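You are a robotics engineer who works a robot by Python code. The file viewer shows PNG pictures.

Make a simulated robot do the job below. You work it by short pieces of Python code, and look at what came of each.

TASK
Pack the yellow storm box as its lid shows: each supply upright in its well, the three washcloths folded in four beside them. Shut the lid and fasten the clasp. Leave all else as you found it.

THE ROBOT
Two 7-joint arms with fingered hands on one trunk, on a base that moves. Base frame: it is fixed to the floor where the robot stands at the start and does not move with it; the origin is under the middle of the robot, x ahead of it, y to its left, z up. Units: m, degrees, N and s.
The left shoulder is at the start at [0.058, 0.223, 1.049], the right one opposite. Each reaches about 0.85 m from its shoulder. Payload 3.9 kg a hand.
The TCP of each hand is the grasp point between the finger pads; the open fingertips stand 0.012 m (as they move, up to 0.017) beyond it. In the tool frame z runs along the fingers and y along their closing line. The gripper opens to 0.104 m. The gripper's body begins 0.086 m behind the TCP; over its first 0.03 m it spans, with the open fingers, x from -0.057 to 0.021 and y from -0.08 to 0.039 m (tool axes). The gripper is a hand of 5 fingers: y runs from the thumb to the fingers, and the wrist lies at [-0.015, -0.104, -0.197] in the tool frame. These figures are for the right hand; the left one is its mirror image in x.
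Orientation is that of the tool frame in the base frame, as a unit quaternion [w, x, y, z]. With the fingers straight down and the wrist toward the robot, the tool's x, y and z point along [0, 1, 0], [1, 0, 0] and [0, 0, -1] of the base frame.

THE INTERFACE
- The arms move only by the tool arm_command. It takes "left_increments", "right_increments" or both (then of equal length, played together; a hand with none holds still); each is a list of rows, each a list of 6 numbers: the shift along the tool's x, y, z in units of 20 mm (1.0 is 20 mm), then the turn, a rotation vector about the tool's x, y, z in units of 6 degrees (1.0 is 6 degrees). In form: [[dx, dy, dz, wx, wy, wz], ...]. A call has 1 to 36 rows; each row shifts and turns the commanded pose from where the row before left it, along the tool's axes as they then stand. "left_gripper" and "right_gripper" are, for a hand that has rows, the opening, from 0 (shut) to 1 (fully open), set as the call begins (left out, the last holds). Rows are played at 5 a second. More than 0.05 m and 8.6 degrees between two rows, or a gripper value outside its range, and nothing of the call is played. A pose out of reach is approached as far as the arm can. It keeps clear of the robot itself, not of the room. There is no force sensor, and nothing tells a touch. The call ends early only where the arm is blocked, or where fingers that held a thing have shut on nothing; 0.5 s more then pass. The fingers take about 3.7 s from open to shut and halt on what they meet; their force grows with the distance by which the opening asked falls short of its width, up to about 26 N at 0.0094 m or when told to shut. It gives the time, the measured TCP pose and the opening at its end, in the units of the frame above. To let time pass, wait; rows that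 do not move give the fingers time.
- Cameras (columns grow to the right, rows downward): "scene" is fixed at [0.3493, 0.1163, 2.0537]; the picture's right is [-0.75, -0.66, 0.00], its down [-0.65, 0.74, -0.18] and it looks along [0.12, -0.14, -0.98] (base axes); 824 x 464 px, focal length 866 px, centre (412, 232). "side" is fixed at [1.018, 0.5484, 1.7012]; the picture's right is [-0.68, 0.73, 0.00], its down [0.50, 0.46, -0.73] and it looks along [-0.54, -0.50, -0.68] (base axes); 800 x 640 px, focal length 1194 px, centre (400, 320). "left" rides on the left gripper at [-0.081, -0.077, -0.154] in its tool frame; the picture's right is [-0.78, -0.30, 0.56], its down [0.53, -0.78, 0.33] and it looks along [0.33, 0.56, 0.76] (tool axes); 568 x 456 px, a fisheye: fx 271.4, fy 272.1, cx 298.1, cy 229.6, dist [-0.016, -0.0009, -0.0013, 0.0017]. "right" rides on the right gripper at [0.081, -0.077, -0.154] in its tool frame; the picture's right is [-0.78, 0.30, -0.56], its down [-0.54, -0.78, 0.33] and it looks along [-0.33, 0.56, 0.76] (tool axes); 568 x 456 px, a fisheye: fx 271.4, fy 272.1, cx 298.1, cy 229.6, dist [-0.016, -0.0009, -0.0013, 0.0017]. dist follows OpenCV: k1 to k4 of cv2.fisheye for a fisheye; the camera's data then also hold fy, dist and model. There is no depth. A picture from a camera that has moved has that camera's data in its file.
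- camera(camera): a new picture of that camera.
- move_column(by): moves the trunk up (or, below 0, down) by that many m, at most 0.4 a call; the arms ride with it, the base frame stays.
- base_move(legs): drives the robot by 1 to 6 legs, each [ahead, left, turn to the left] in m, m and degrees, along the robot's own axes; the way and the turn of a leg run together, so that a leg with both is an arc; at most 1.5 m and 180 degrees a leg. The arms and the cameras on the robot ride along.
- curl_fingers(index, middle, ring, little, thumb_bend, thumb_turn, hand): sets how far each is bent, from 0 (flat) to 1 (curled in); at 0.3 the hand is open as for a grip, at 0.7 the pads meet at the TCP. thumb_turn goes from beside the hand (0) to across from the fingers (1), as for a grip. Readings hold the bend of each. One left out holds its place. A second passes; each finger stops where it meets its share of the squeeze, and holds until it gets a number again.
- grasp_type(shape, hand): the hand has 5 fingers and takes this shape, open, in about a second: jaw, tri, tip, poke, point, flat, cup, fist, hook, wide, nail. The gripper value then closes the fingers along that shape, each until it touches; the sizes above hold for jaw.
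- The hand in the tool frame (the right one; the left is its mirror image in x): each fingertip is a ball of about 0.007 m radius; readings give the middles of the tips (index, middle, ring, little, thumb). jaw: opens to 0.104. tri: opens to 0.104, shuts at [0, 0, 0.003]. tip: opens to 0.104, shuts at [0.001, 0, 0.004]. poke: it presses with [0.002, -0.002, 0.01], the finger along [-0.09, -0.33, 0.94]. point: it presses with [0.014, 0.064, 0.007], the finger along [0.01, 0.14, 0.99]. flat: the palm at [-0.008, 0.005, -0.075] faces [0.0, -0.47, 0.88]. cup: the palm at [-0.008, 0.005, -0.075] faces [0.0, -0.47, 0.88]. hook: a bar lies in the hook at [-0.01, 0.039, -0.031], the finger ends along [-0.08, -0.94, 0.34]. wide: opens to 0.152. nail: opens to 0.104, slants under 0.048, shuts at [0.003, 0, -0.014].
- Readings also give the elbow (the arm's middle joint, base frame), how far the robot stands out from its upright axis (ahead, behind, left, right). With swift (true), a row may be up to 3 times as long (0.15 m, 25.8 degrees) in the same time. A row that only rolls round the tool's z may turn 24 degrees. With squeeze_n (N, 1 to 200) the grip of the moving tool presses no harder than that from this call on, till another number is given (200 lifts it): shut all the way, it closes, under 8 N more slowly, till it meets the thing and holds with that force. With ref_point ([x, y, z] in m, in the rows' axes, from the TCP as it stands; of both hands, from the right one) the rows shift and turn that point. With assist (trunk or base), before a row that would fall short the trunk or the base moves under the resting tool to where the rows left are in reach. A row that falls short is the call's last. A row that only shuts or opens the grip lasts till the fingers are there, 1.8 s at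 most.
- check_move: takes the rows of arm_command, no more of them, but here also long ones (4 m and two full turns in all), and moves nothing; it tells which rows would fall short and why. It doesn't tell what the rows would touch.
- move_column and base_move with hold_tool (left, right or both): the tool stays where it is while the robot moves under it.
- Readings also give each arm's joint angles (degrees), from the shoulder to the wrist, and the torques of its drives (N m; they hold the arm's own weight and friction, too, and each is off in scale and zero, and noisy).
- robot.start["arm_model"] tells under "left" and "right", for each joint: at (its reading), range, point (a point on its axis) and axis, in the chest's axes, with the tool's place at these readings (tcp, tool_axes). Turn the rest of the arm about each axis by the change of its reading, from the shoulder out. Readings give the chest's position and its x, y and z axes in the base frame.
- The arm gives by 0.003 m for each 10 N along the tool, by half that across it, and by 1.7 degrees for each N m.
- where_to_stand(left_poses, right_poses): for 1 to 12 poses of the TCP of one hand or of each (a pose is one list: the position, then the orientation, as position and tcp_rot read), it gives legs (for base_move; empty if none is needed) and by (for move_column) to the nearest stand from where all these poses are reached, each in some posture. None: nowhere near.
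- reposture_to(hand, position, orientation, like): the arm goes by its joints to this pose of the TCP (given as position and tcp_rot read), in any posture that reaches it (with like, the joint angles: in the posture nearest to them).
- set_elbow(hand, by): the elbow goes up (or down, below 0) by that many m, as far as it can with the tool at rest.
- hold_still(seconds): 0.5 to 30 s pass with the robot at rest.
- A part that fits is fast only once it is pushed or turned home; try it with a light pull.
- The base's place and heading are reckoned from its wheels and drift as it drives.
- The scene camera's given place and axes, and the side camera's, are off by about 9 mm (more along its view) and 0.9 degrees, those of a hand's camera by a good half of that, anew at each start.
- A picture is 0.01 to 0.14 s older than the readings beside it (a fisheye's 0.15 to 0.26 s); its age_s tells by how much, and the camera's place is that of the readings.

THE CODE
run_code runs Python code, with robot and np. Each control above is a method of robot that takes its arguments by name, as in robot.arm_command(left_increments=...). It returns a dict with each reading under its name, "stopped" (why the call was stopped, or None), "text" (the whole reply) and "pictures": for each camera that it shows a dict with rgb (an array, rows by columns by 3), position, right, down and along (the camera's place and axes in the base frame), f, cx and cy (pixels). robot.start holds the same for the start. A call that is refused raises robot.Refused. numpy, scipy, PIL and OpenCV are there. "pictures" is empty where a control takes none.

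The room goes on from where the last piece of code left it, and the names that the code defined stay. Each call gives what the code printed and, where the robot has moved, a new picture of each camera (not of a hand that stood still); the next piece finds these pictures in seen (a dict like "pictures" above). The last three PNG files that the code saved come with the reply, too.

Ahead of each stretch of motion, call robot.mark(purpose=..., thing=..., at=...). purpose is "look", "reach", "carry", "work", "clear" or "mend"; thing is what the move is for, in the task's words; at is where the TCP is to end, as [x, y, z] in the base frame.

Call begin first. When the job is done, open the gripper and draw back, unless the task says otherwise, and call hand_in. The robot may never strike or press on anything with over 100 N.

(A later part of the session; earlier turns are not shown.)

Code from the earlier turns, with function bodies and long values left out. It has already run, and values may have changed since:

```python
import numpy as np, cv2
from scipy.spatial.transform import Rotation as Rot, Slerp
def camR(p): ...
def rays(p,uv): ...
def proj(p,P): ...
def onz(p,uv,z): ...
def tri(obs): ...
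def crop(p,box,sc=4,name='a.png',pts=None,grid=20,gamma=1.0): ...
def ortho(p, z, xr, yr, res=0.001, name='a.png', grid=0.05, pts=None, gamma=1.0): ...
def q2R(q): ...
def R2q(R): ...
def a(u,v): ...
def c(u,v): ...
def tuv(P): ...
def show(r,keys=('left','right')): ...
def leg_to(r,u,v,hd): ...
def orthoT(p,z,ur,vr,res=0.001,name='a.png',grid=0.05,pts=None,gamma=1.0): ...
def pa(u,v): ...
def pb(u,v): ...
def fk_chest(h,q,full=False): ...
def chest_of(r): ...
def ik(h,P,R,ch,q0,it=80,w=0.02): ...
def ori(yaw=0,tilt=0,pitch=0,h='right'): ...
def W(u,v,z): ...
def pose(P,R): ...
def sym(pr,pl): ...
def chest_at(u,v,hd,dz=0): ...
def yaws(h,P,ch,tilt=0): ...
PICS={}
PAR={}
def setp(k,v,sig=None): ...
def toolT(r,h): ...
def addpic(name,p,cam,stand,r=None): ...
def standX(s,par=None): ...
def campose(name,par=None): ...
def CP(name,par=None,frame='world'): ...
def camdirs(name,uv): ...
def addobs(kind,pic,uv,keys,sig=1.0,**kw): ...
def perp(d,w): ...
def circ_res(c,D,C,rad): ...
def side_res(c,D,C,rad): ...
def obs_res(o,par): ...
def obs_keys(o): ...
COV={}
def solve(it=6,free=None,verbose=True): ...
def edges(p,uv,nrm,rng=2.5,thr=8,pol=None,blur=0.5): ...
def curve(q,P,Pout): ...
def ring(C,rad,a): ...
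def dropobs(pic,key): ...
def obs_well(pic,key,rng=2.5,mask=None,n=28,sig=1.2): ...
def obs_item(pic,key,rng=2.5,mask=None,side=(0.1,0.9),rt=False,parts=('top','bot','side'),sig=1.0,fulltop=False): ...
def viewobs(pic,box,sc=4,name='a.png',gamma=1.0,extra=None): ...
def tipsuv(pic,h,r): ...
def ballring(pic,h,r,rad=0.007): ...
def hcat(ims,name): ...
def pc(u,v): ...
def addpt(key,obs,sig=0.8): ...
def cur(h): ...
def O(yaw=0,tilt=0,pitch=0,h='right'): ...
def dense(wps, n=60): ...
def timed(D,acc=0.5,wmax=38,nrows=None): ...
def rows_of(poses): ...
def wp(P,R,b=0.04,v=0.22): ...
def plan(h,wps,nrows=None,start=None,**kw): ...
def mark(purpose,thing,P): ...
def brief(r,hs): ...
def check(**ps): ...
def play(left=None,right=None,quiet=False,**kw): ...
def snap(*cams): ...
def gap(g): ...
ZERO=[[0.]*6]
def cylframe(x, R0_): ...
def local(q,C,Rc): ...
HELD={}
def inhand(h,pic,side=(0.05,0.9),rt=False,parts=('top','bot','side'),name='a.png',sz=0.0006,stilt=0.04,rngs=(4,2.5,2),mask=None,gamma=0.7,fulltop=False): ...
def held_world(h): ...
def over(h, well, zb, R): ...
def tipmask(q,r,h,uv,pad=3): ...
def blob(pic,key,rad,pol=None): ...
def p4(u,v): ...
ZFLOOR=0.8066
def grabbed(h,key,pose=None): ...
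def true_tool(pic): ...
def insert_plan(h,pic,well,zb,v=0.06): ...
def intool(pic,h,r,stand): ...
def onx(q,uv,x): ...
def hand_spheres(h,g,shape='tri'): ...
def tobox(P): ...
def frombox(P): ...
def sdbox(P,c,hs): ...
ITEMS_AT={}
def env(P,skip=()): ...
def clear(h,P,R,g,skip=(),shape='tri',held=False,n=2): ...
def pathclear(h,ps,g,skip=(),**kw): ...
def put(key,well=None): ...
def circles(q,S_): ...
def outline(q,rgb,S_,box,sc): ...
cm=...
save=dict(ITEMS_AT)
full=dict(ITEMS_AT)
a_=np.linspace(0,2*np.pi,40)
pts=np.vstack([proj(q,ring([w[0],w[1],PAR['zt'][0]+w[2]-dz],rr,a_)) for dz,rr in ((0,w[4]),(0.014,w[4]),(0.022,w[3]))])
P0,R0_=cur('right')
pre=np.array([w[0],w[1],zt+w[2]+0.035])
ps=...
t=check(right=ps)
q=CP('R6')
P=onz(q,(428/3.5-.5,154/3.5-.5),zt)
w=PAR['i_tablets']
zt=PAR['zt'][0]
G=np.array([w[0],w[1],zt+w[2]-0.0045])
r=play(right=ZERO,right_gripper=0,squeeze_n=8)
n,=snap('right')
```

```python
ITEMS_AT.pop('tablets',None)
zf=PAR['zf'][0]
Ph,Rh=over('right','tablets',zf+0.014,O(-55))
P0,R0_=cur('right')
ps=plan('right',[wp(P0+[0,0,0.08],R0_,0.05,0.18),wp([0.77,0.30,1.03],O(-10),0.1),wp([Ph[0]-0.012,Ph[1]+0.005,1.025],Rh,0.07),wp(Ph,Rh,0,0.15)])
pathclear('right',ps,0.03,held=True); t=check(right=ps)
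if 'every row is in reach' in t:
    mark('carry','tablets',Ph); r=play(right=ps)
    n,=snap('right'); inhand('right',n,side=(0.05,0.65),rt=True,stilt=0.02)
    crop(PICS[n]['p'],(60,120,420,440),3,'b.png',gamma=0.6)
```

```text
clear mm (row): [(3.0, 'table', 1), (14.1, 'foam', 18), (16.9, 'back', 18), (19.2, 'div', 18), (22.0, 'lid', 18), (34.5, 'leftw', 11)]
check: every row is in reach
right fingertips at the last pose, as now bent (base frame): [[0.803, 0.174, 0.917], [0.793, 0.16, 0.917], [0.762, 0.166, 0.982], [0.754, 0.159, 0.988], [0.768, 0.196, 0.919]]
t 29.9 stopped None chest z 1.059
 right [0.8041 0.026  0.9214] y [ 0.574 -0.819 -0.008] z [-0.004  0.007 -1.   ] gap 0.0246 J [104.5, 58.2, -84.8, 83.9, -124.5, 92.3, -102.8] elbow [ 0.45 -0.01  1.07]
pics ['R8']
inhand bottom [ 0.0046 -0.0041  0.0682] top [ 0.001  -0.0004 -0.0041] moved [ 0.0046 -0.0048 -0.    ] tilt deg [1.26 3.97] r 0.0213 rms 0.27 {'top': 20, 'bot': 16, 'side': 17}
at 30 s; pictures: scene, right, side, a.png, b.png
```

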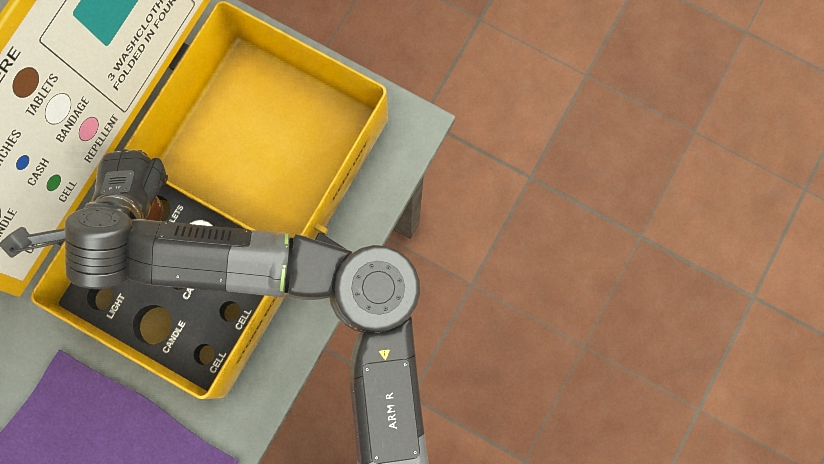

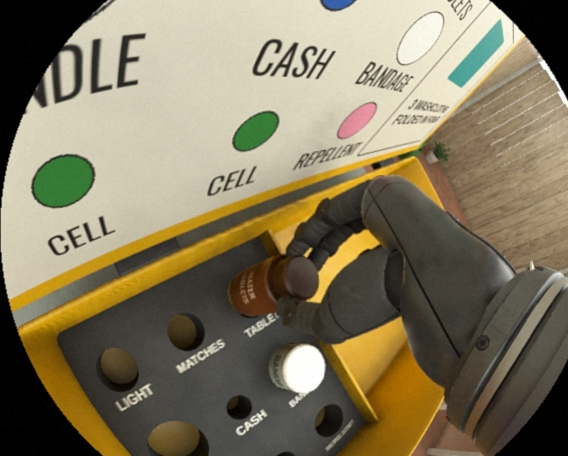

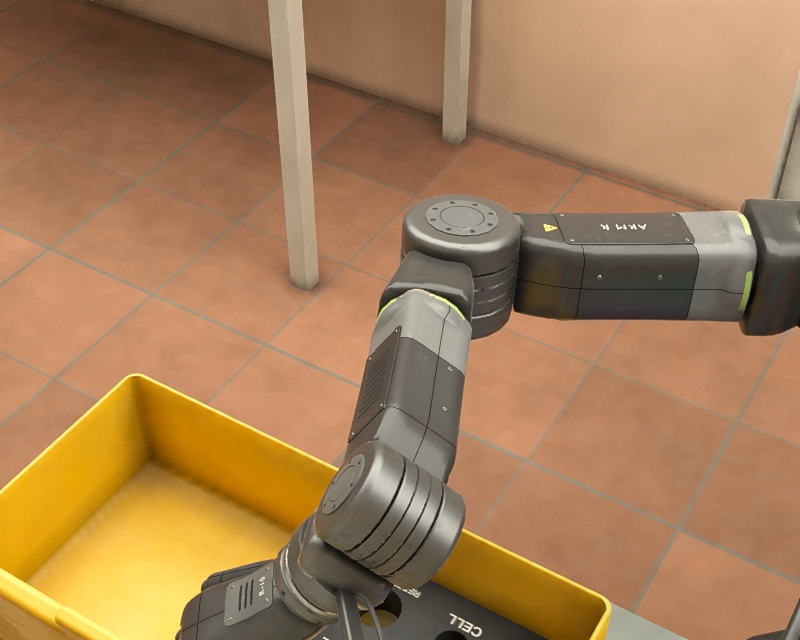

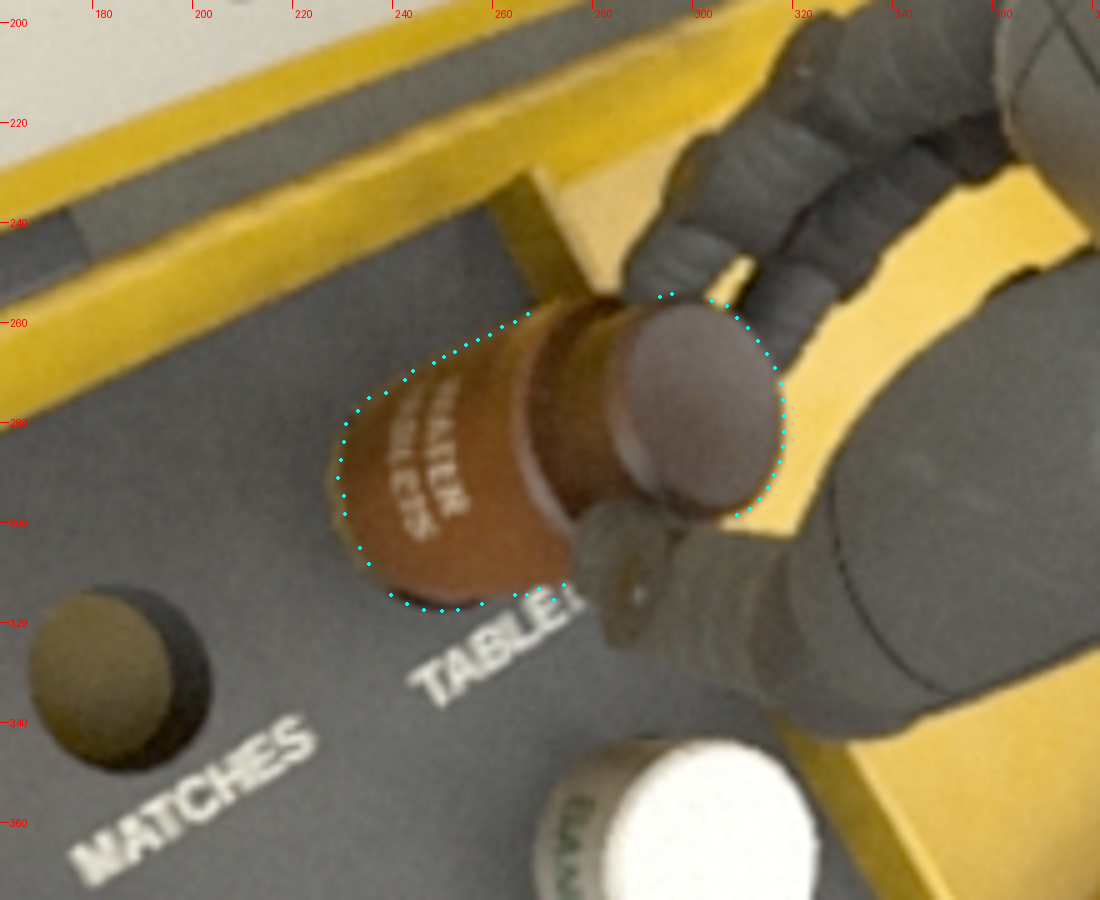

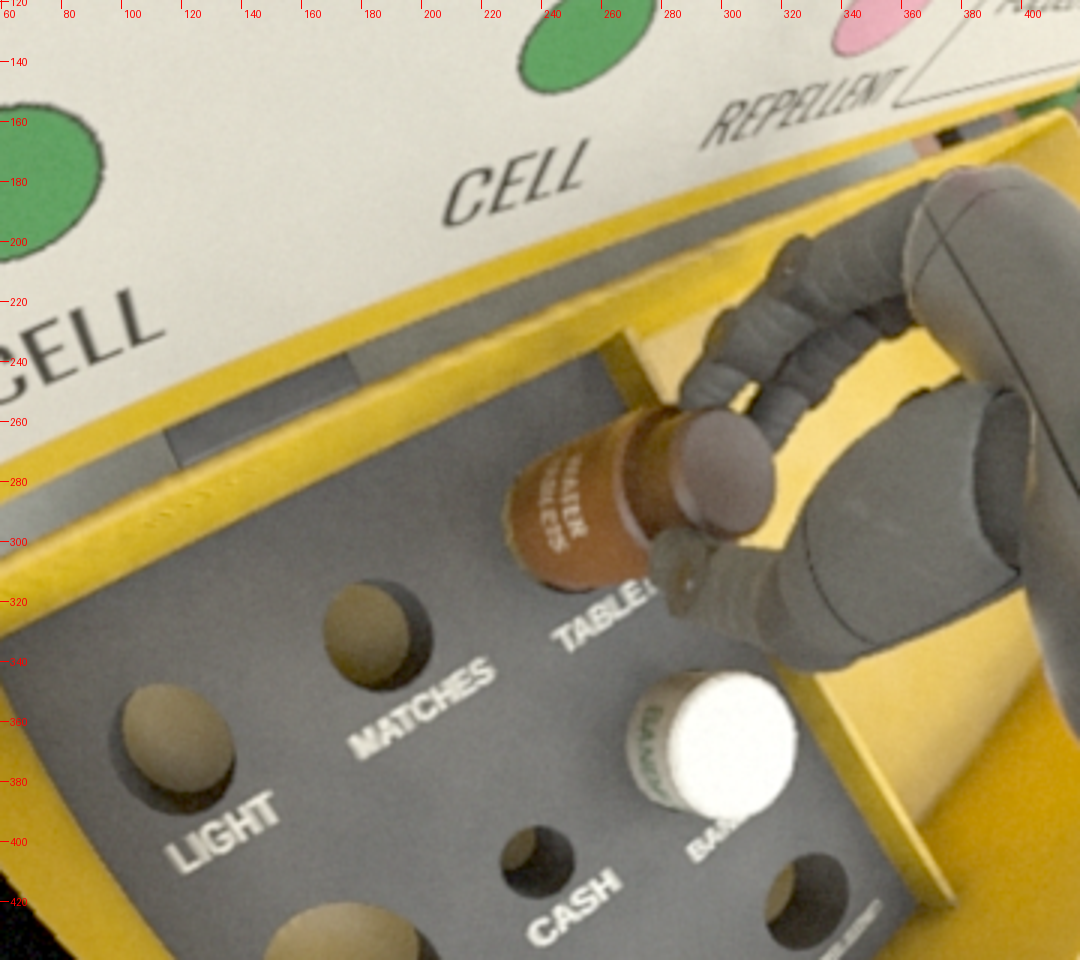

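```python
print(PICS['R7']['r']['right_fingertips'],PICS['R8']['r']['right_fingertips'])
for rep in range(2):
    for k in ('light','matches','cash','repel'): obs_well('R8','w_'+k,rng=3 if rep==0 else 2,sig=1.0)
    solve(2)
print(PAR['pic_R8'],PAR['cam_right'],PAR['w_tablets'],PAR['zf'],PAR['zt'])
w=PAR['w_tablets']; a_=np.linspace(0,2*np.pi,50)
pts=proj(CP('R8'),ring([w[0],w[1],PAR['zf'][0]],w[2],a_))
hcat([crop(PICS['R7']['p'],(220,240,330,330),8,None,gamma=0.55,grid=10),crop(PICS['R8']['p'],(220,240,330,330),8,None,pts,gamma=0.55,grid=10)],'a.png')
```

```text
[[0.0096, 0.0178, 0.0039], [-0.0086, 0.0199, 0.0032], [-0.0252, -0.0065, -0.0601], [-0.0362, -0.0085, -0.0657], [0.001, -0.0234, 0.0027]] [[0.0096, 0.0178, 0.0039], [-0.0089, 0.0166, 0.0023], [-0.0251, -0.0047, -0.0656], [-0.0367, -0.0065, -0.0709], [0.0003, -0.0222, 0.0027]]
rms px 0.30549028261574496 n 1894.6243463805363
rms px 0.30522521432288163 n 1898.6557857762155
[ 0.0001 -0.0002  0.0002 -0.0004  0.0001  0.0001] [-0.0001  0.0019  0.0002  0.0022  0.0004 -0.0013] [0.8045 0.0277 0.0223] [0.8404] [0.8002]
at 30 s; pictures: a.png
```

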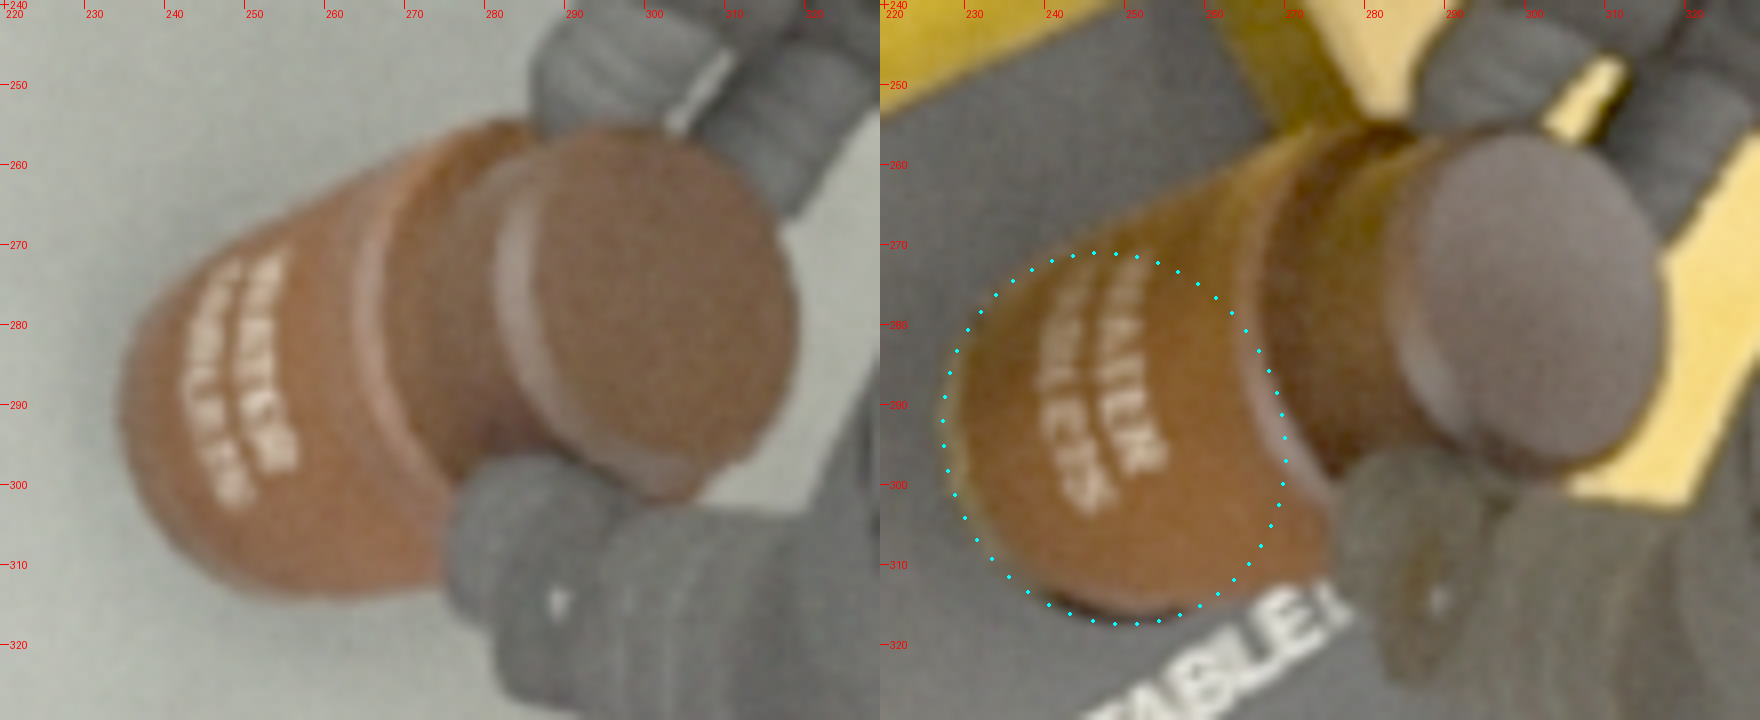

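```python
grabbed('right','tablets',PICS['R7']['tool']); H_=HELD['right']; H_['C']=H_['C0']+[0.004,-0.004,0]; H_['R']=H_['R0']@Rot.from_rotvec(np.radians([1.2,3.6,0])).as_matrix()
inhand('right','R8',side=(0.05,0.65),rt=True,stilt=0.1,rngs=(2,1.5,1.5),mask=lambda e:e[:,1]<309,fulltop=False)
ps,Pe=insert_plan('right','R8','tablets',ZFLOOR+0.002)
pathclear('right',ps,0.04)
```

```text
inhand bottom [ 0.0052 -0.0035  0.0681] top [ 0.0011 -0.0006 -0.0043] moved [ 0.005  -0.0042  0.    ] tilt deg [1.83 3.53] r 0.0211 rms 0.15 {'top': 21, 'bot': 11, 'side': 11}
bottom now [0.8062 0.0321 0.8536] well [0.8045 0.0277 0.0223] turn deg 4.28 TCP end [0.8038 0.0263 0.8769]
clear mm (row): [(9.2, 'back', 5), (12.5, 'div', 5), (15.7, 'lid', 4), (25.3, 'foam', 5), (48.0, 'bandage', 3)]
at 30 s; pictures: a.png
```

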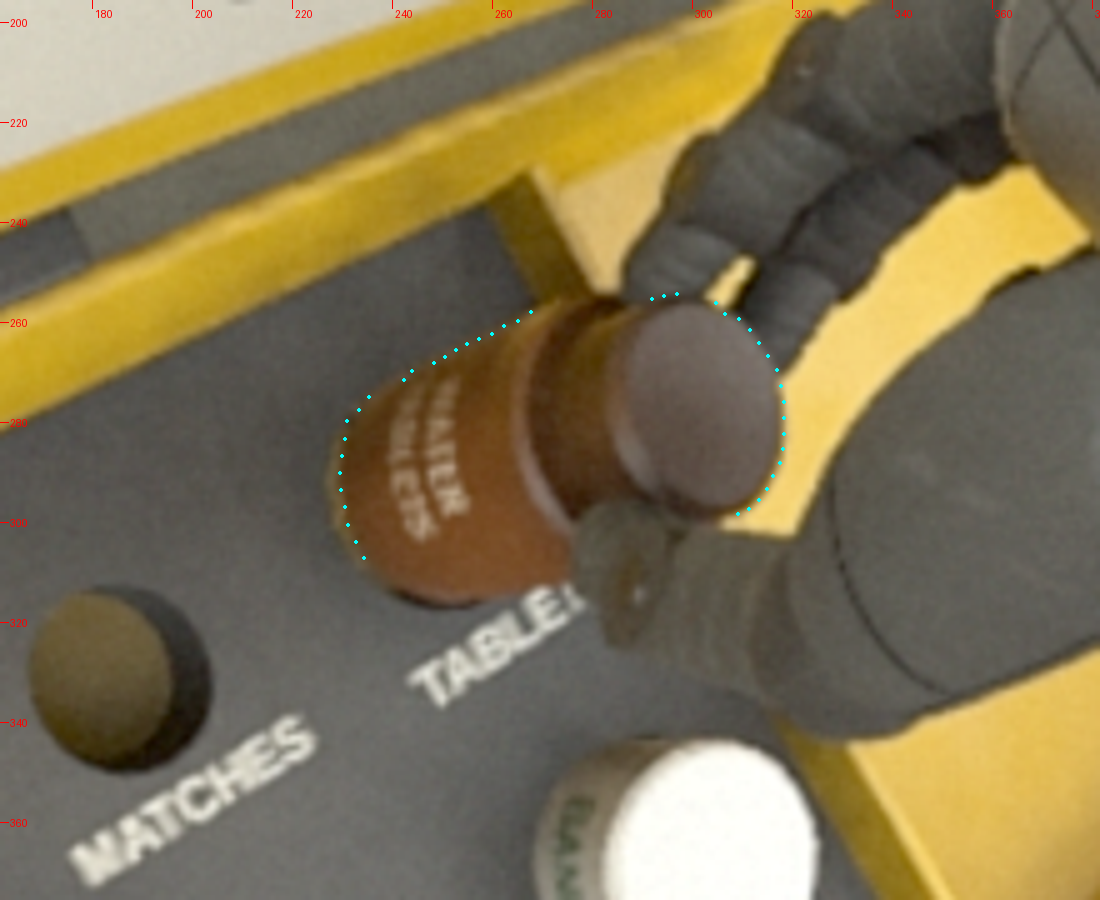

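```python
P,R=true_tool('R8'); P1_,R1_=over('right','tablets',PAR['zf'][0]+0.004,R)
mark('carry','tablets',Pe)
r=play(right=plan('right',[wp(P1_,R1_,0,0.03)],start=(P,R),nrows=3))
n,=snap('right')
for k in ('light','matches','cash','repel'): obs_well(n,'w_'+k,rng=2,sig=1.0)
solve(2,free=['pic_'+n])
inhand('right',n,side=(0.15,0.65),rt=True,stilt=0.1,rngs=(1.5,1.5),parts=('top','side'),name=None)
P,R=true_tool(n); print('bottom',P+R@HELD['right']['C'],'axis',R@HELD['right']['R'][:,2],PAR['w_tablets'])
pts=proj(CP(n),ring([w[0],w[1],PAR['zf'][0]],w[2],a_))
hcat([crop(PICS['R8']['p'],(220,240,330,330),8,None,gamma=0.55,grid=10),crop(PICS[n]['p'],(220,240,330,330),8,None,pts,gamma=0.55,grid=10)],'a.png')
```

```text
t 31.0 stopped None chest z 1.059
 right [0.8036 0.0273 0.9132] y [ 0.573 -0.819  0.035] z [-0.026 -0.061 -0.998] gap 0.0246 J [104.2, 56.9, -86.5, 84.6, -127.5, 93.8, -102.0] elbow [ 0.46 -0.01  1.07]
pics ['R9']
rms px 0.2110649343737032 n 105.30866670530382
inhand bottom [ 0.0049 -0.0028  0.0681] top [ 0.0013 -0.0005 -0.0043] moved [ 0.0047 -0.0035  0.0001] tilt deg [1.69 2.85] r 0.0211 rms 0.17 {'top': 21, 'side': 17}
bottom [0.8044 0.029  0.8449] axis [0.0033 0.0068 1.    ] [0.8045 0.0277 0.0223]
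at 31 s; pictures: scene, right, side, a.png
```

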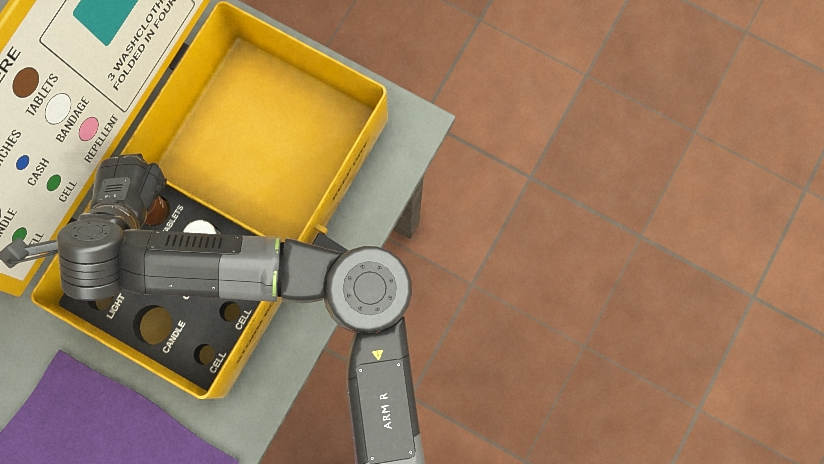

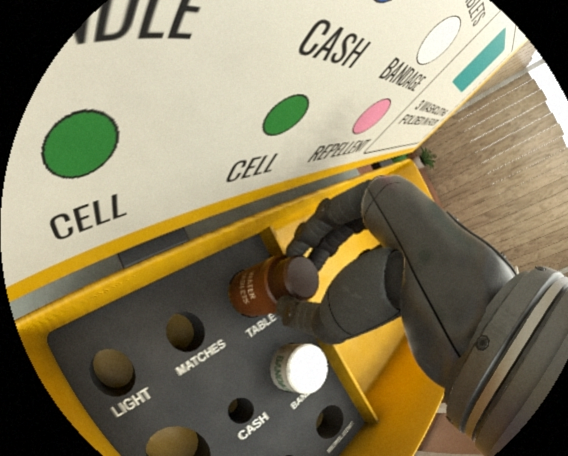

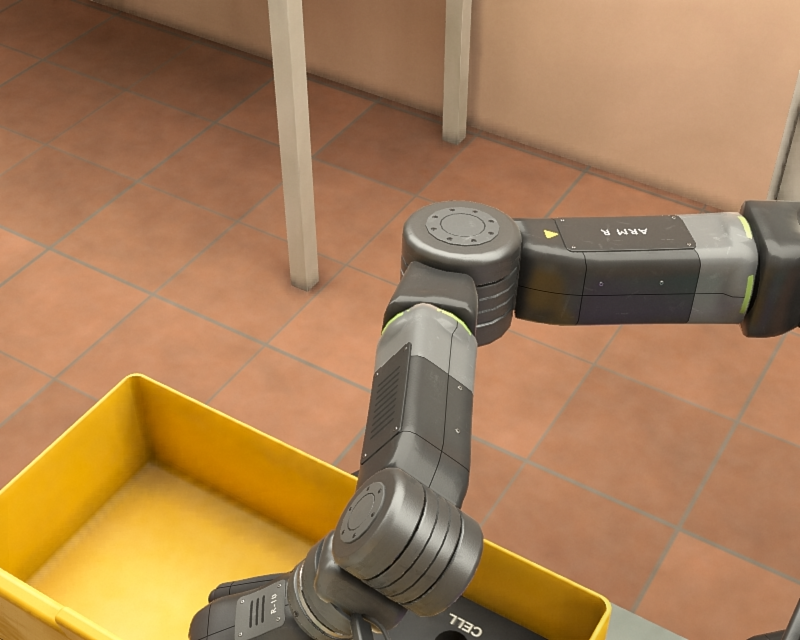

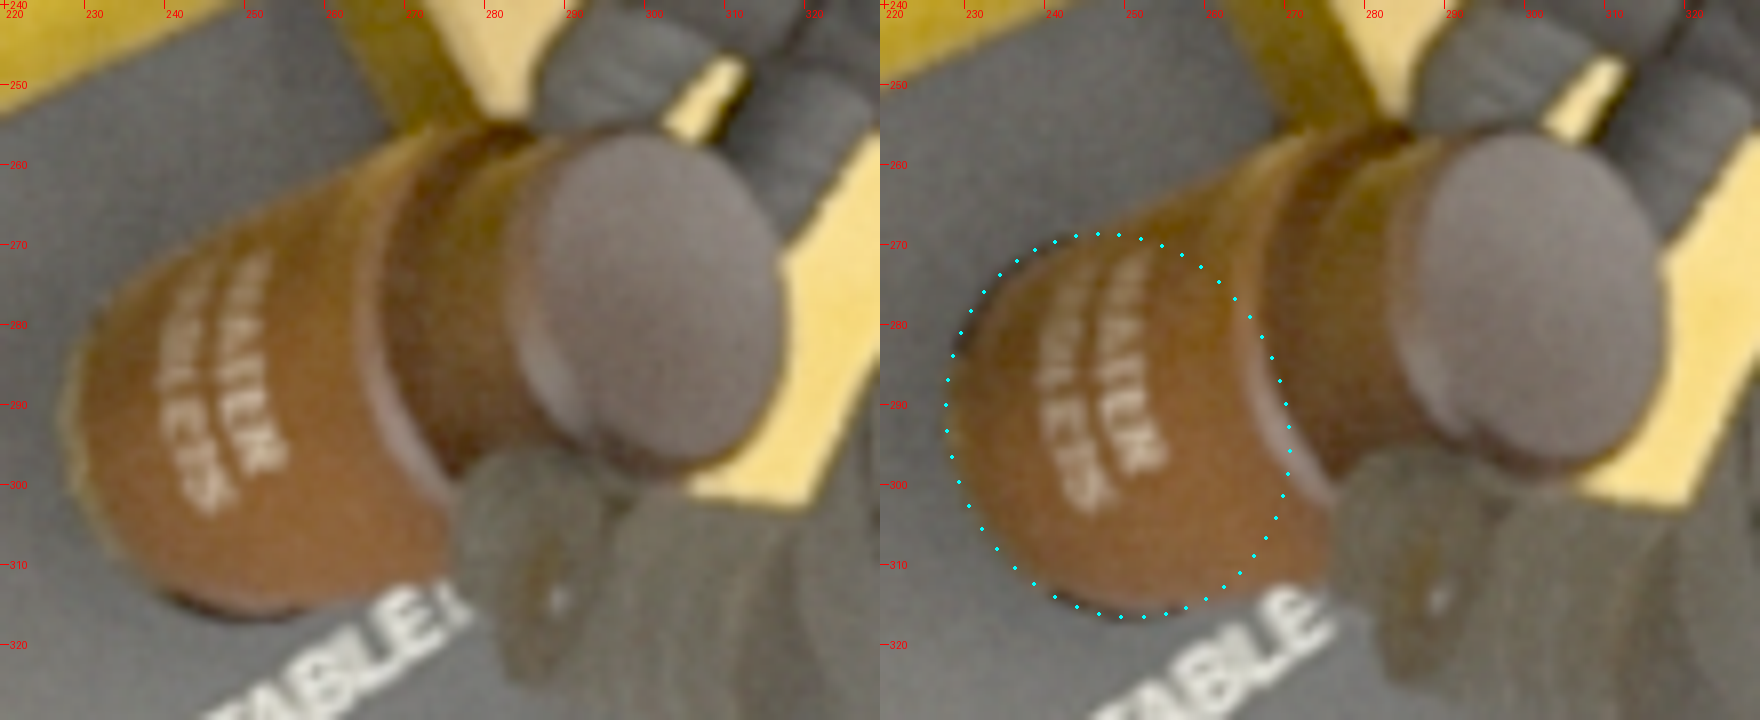

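```python
P,R=true_tool('R9'); d=np.array([0.0,-0.0016,0])
Pe=P+d+[0,0,ZFLOOR+0.002-0.8449]
r=play(right=plan('right',[wp(P+d+[0,0,-0.002],R,0.001,0.02),wp(Pe,R,0,0.05)],start=(P,R)))
n,=snap('right'); inhand('right',n,side=(0.5,0.68),rt=True,stilt=0.1,rngs=(2.5,1.5),parts=('top','side'),sz=0.004)
```

```text
t 32.4 stopped None chest z 1.059
 right [0.8041 0.0258 0.8768] y [ 0.575 -0.818  0.035] z [-0.026 -0.061 -0.998] gap 0.0244 J [100.4, 57.4, -87.6, 85.2, -129.0, 90.3, -99.4] elbow [ 0.46 -0.01  1.05]
pics ['R10']
inhand bottom [0.0012 0.0035 0.0687] top [ 0.001  -0.0009 -0.0037] moved [0.001  0.0028 0.0006] tilt deg [ 1.59 -2.98] r 0.0210 rms 0.17 {'top': 19, 'side': 9}
at 32 s; pictures: scene, right, side, a.png
```

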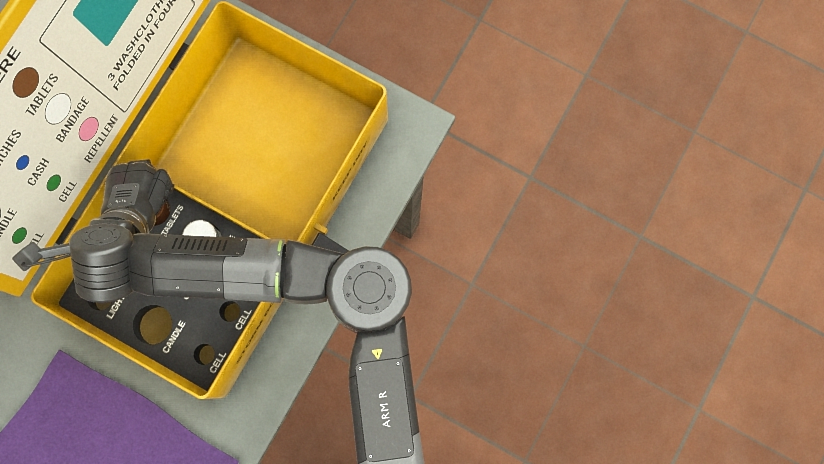

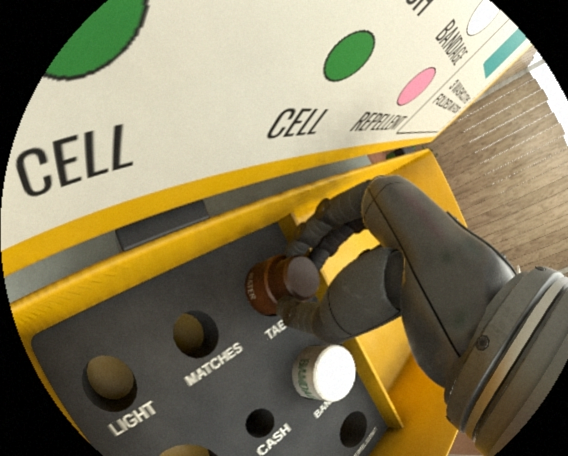

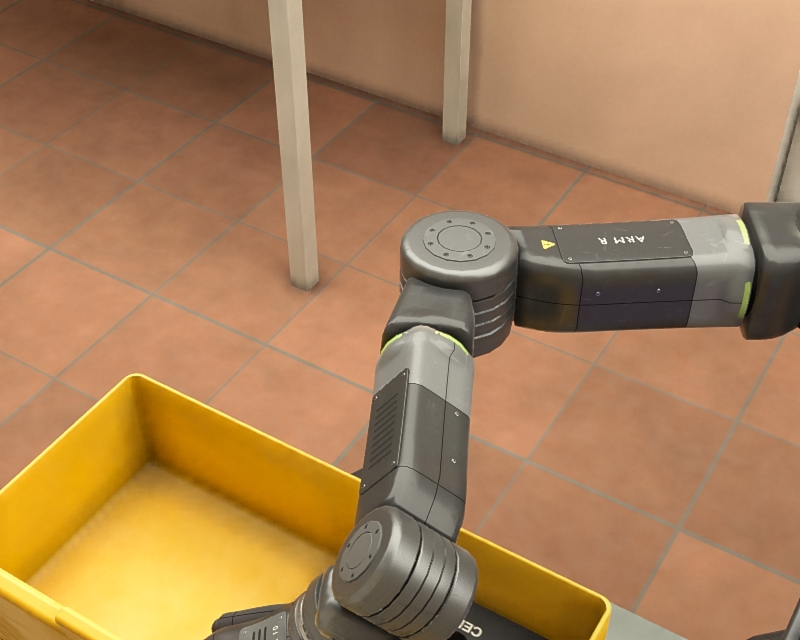

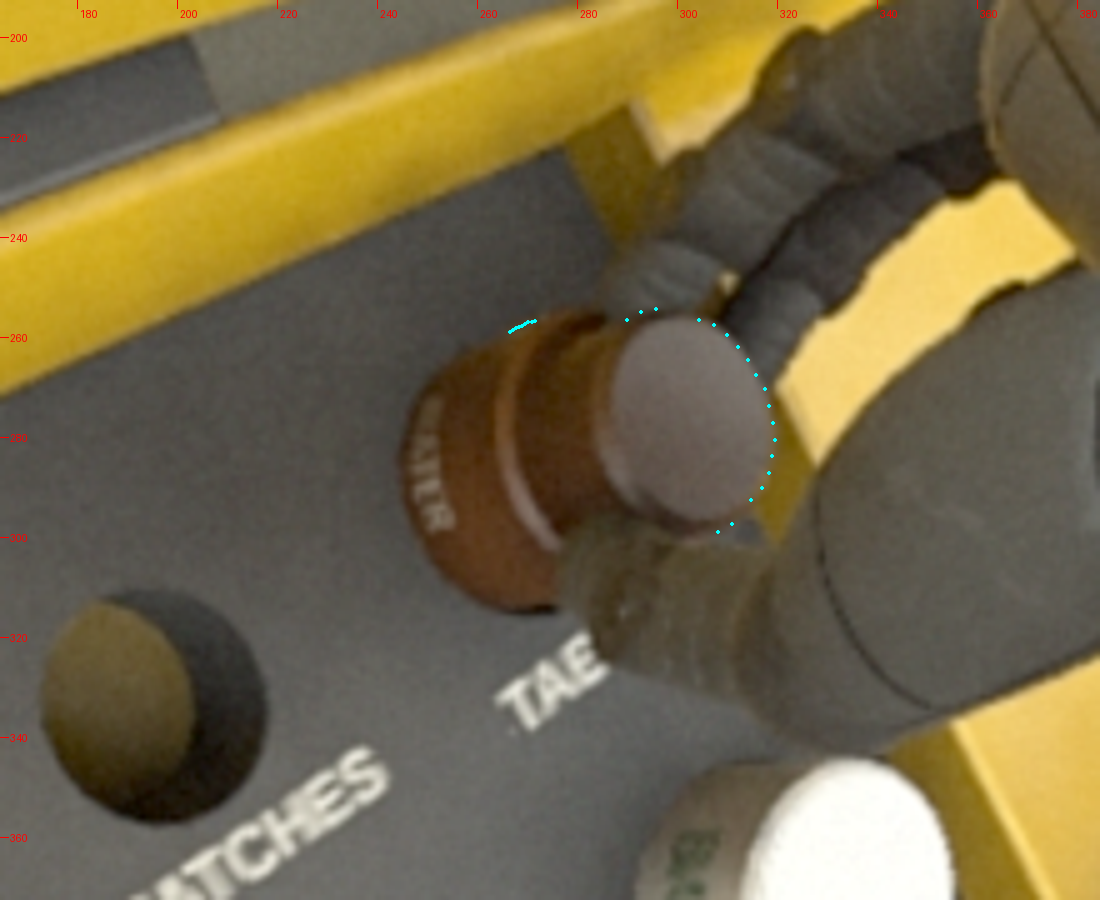

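```python
put('tablets','tablets'); ITEMS_AT['tablets']=ITEMS_AT['tablets'][:4]+(0.0165,)
P0,R0_=cur('right'); mark('clear','tablets',P0+[0,0,0.1])
r=play(right=ZERO,right_gripper=gap(0.042),quiet=True)
put('repel'); w=PAR['i_repel']; zt=PAR['zt'][0]; pre=np.array([w[0],w[1],zt+w[2]+0.03])
ps=plan('right',[wp(P0+[-0.006,0.0,0.12],R0_,0.06,0.2),wp([0.78,0.25,0.99],O(-15),0.1),wp(pre+[-0.01,-0.005,0.055],O(10),0.05),wp(pre,O(10),0,0.15)])
pathclear('right',ps,0.042); t=check(right=ps)
if 'every row is in reach' in t:
    mark('reach','repellent',pre); r=play(right=ps)
    n,=snap('right')
    for rep in range(2):
        obs_item(n,'i_repel',rng=3 if rep==0 else 2); obs_item(n,'i_candle',rng=2); solve(2)
    for k in ('i_repel','i_candle','zt','pic_'+n): print(k,PAR[k],COV[k])
    viewobs(n,(100,100,400,380),3.5,'a.png')
```

```text
clear mm (row): [(4.8, 'tablets', 1), (9.1, 'back', 1), (15.2, 'div', 1), (15.8, 'lid', 1), (21.0, 'repel', 15), (53.0, 'leftw', 9)]
check: every row is in reach
right fingertips at the last pose, as now bent (base frame): [[0.854, 0.585, 0.907], [0.86, 0.568, 0.907], [0.834, 0.541, 0.968], [0.836, 0.53, 0.973], [0.804, 0.556, 0.908]]
t 38.4 stopped None chest z 1.059
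 right [0.9237 0.3975 0.9113] y [0.985 0.17  0.002] z [ 0.003 -0.006 -1.   ] gap 0.0409 J [101.7, 16.8, -81.8, 58.6, -113.5, 67.3, -145.5] elbow [0.58 0.18 1.06]
pics ['R11']
rms px 0.30716837430863064 n 2065.9532187202526
rms px 0.30743841770260194 n 2067.4209049786487
i_repel [0.9236 0.3979 0.0816 0.0188 0.0185] [0.0008 0.0006 0.0006 0.0001 0.003 ]
i_candle [0.975  0.5778 0.0573 0.0247 0.025 ] [0.0009 0.0006 0.0006 0.0002 0.003 ]
zt [0.8003] [0.0013]
pic_R11 [ 0.0001 -0.0002  0.0001 -0.0003 -0.0002 -0.    ] [0.0004 0.0004 0.0004 0.0011 0.0011 0.0011]
at 38 s; pictures: scene, right, side, a.png
```

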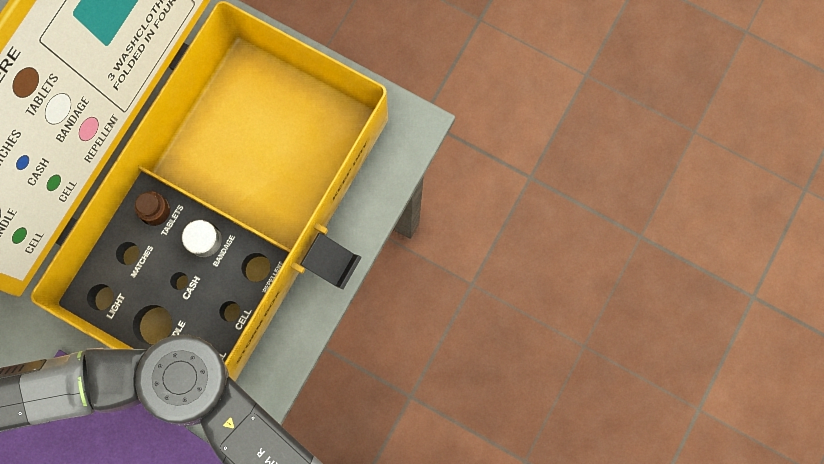

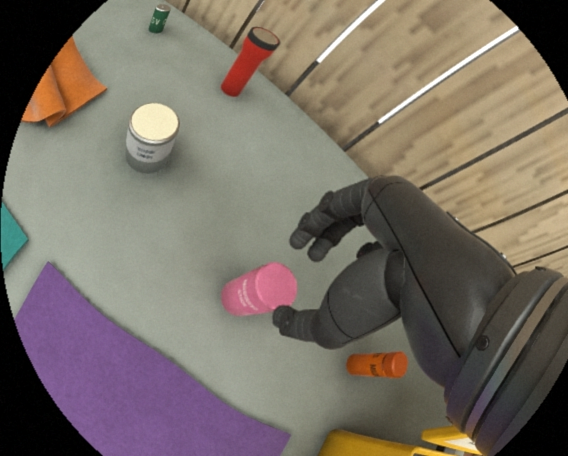

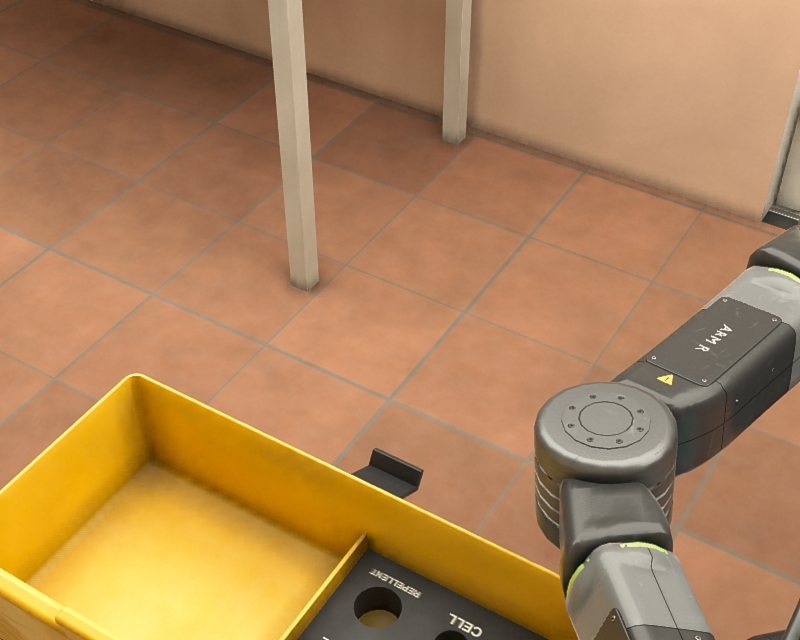

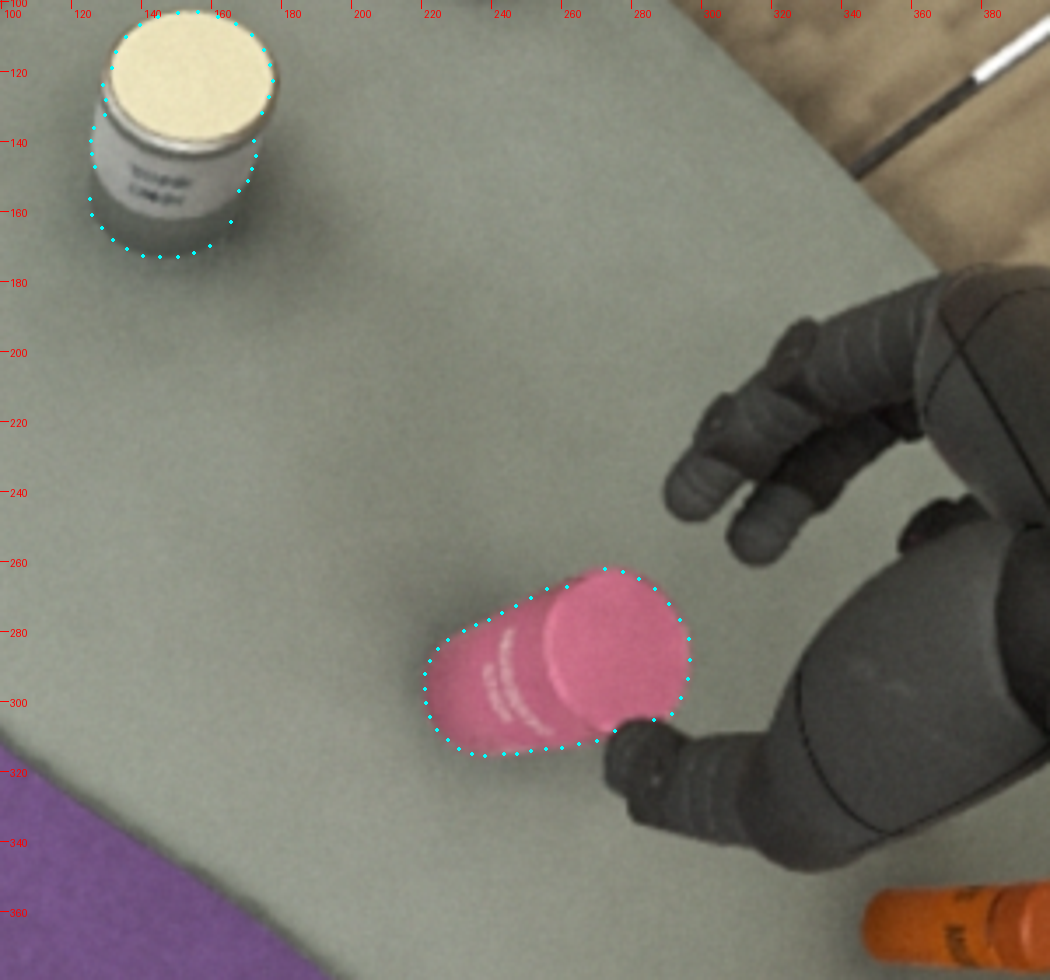

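```python
w=PAR['i_repel']; zt=PAR['zt'][0]; R=O(10)
G=np.array([w[0],w[1],zt+w[2]-0.009])-R@[0.0005,0,0]
mark('reach','repellent',G)
r=play(right=plan('right',[wp(G,R,0,0.045)],start=true_tool('R11')),right_gripper=gap(0.052))
r=play(right=ZERO,right_gripper=0,squeeze_n=10)
print(G,r['right_fingertips'])
grabbed('right','repel')
n,=snap('right'); inhand('right',n,name=None)
ITEMS_AT.pop('repel',None)
Ph,Rh=over('right','repel',PAR['zf'][0]+0.014,O(-45))
P0,R0_=cur('right')
ps=plan('right',[wp(P0+[0,0,0.08],R0_,0.05,0.18),wp([0.76,0.27,1.035],O(-15),0.1),wp([Ph[0]+0.004,Ph[1]+0.005,1.025],Rh,0.06),wp(Ph,Rh,0,0.15)])
pathclear('right',ps,0.036,held=True); t=check(right=ps)
```

```text
t 40.0 stopped None chest z 1.059
 right [0.9235 0.3977 0.8721] y [ 0.984  0.18  -0.004] z [-0.004 -0.001 -1.   ] gap 0.0501 J [98.2, 17.4, -82.9, 59.2, -114.9, 63.8, -144.7] elbow [0.58 0.18 1.04]
t 41.7 stopped None chest z 1.059
 right [0.9237 0.3978 0.8725] y [ 0.984  0.18  -0.003] z [-0.003  0.    -1.   ] gap 0.0294 J [98.3, 17.3, -82.9, 59.1, -114.9, 63.8, -144.8] elbow [0.58 0.18 1.04]
[0.9237 0.3974 0.873 ] [[0.0102, 0.0199, 0.0042], [-0.01, 0.0206, 0.0048], [-0.0254, -0.0066, -0.0594], [-0.0356, -0.0076, -0.066], [-0.0012, -0.025, 0.0031]]
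pics ['R12']
inhand bottom [-0.0006 -0.0008  0.0721] top [ 0.0003  0.0002 -0.0096] moved [-0.0006 -0.001  -0.0001] tilt deg [-0.72  0.73] r 0.0192 rms 0.17 {'top': 13, 'bot': 18, 'side': 16}
clear mm (row): [(3.2, 'table', 1), (14.5, 'foam', 17), (19.3, 'front', 17), (21.9, 'div', 17), (32.5, 'leftw', 9), (39.7, 'clasp', 17)]
check: every row is in reach
right fingertips at the last pose, as now bent (base frame): [[0.64, 0.143, 0.92], [0.631, 0.127, 0.921], [0.597, 0.129, 0.984], [0.59, 0.12, 0.99], [0.596, 0.16, 0.921]]
at 42 s; pictures: scene, right, side
```

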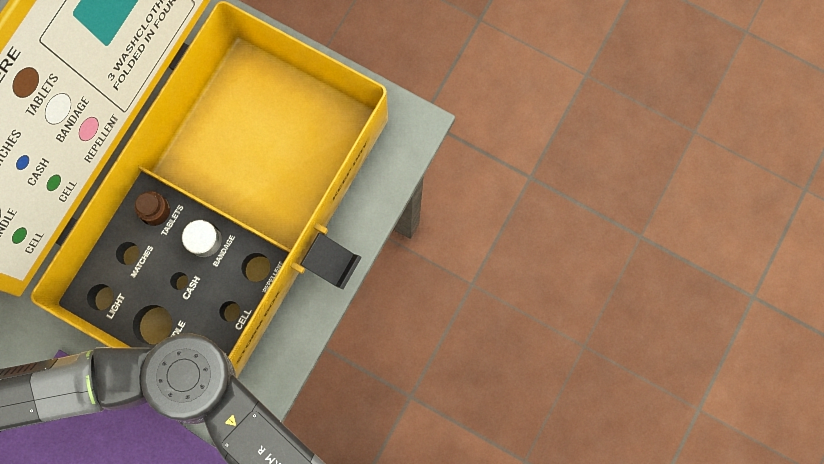

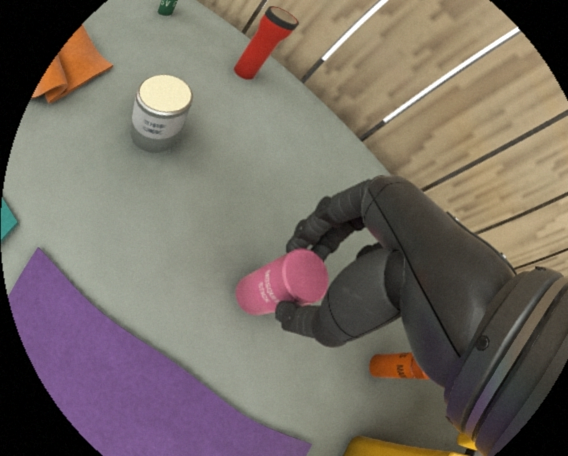

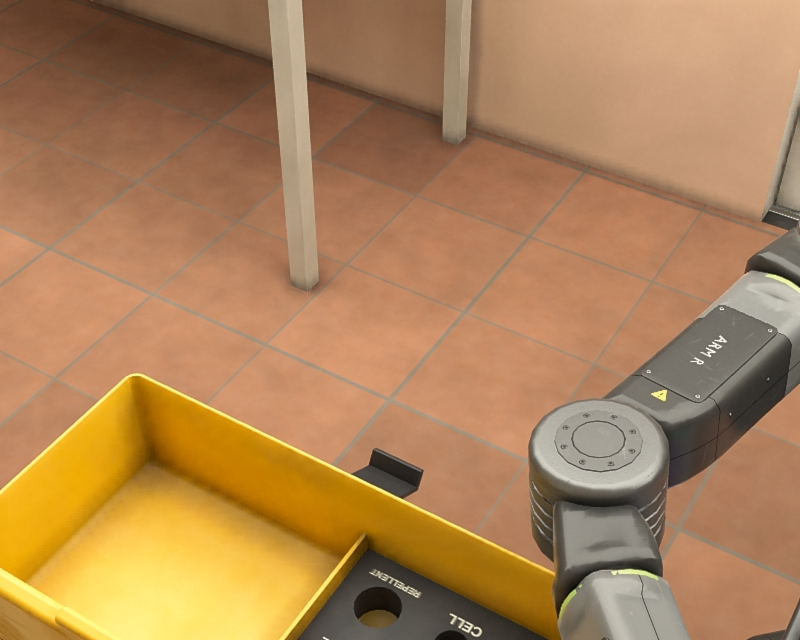

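```python
mark('carry','repellent',Ph); r=play(right=ps)
n,=snap('right'); inhand('right',n,stilt=0.05,rngs=(3,2,1.5))
def wells_in(n,ks,free=True):
    for rep in range(2):
        for k in ks: obs_well(n,'w_'+k,rng=3 if rep==0 else 2,sig=1.0)
        solve(2,verbose=rep==1)
    print('pic corr',PAR['pic_'+n])
def wellview(n,well,name='b.png',sc=8):
    w=PAR['w_'+well]; a_=np.linspace(0,2*np.pi,40); q=CP(n); pts=proj(q,ring([w[0],w[1],PAR['zf'][0]],w[2],a_)); m=pts.mean(0).astype(int)
    h=PICS[n]['cam']; P,R=true_tool(n); C=P+R@HELD[h]['C']; print('bottom',C,'axis',R@HELD[h]['R'][:,2],'well',w,'off mm',((C[:2]-w[:2])*1000).round(1))
    box=(m[0]-35,m[1]-45,m[0]+75,m[1]+45) if h=='right' else (m[0]-75,m[1]-45,m[0]+35,m[1]+45)
    hcat([crop(PICS[n]['p'],box,sc,None,gamma=0.55,grid=10),crop(PICS[n]['p'],box,sc,None,np.vstack([pts,proj(q,ring(C,HELD[h]['r'],a_))]),gamma=0.55,grid=10)],name)
wells_in(n,('cash','cellM','cellL','candle','matches')); wellview(n,'repel')
```

```text
t 46.3 stopped None chest z 1.059
 right [0.6348 0.0254 0.9252] y [ 0.705 -0.71   0.007] z [ 0.015  0.005 -1.   ] gap 0.0280 J [104.5, 87.9, -80.6, 123.3, -118.9, 93.6, -103.4] elbow [ 0.3  -0.07  1.06]
pics ['R13']
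inhand bottom [-0.0022 -0.0004  0.0721] top [ 0.001  -0.0016 -0.0095] moved [-0.0022 -0.0005 -0.0001] tilt deg [-2.06 -1.09] r 0.0194 rms 0.15 {'top': 13, 'bot': 18, 'side': 15}
rms px 0.3029163245817164 n 2194.6962385375955
pic corr [-0.0003 -0.0006  0.     -0.0009  0.0005  0.0002]
bottom [0.6337 0.0237 0.8532] axis [0.0025 0.0345 0.9994] well [0.6361 0.0244 0.0203] off mm [-2.4 -0.8]
at 46 s; pictures: scene, right, side, a.png, b.png
```

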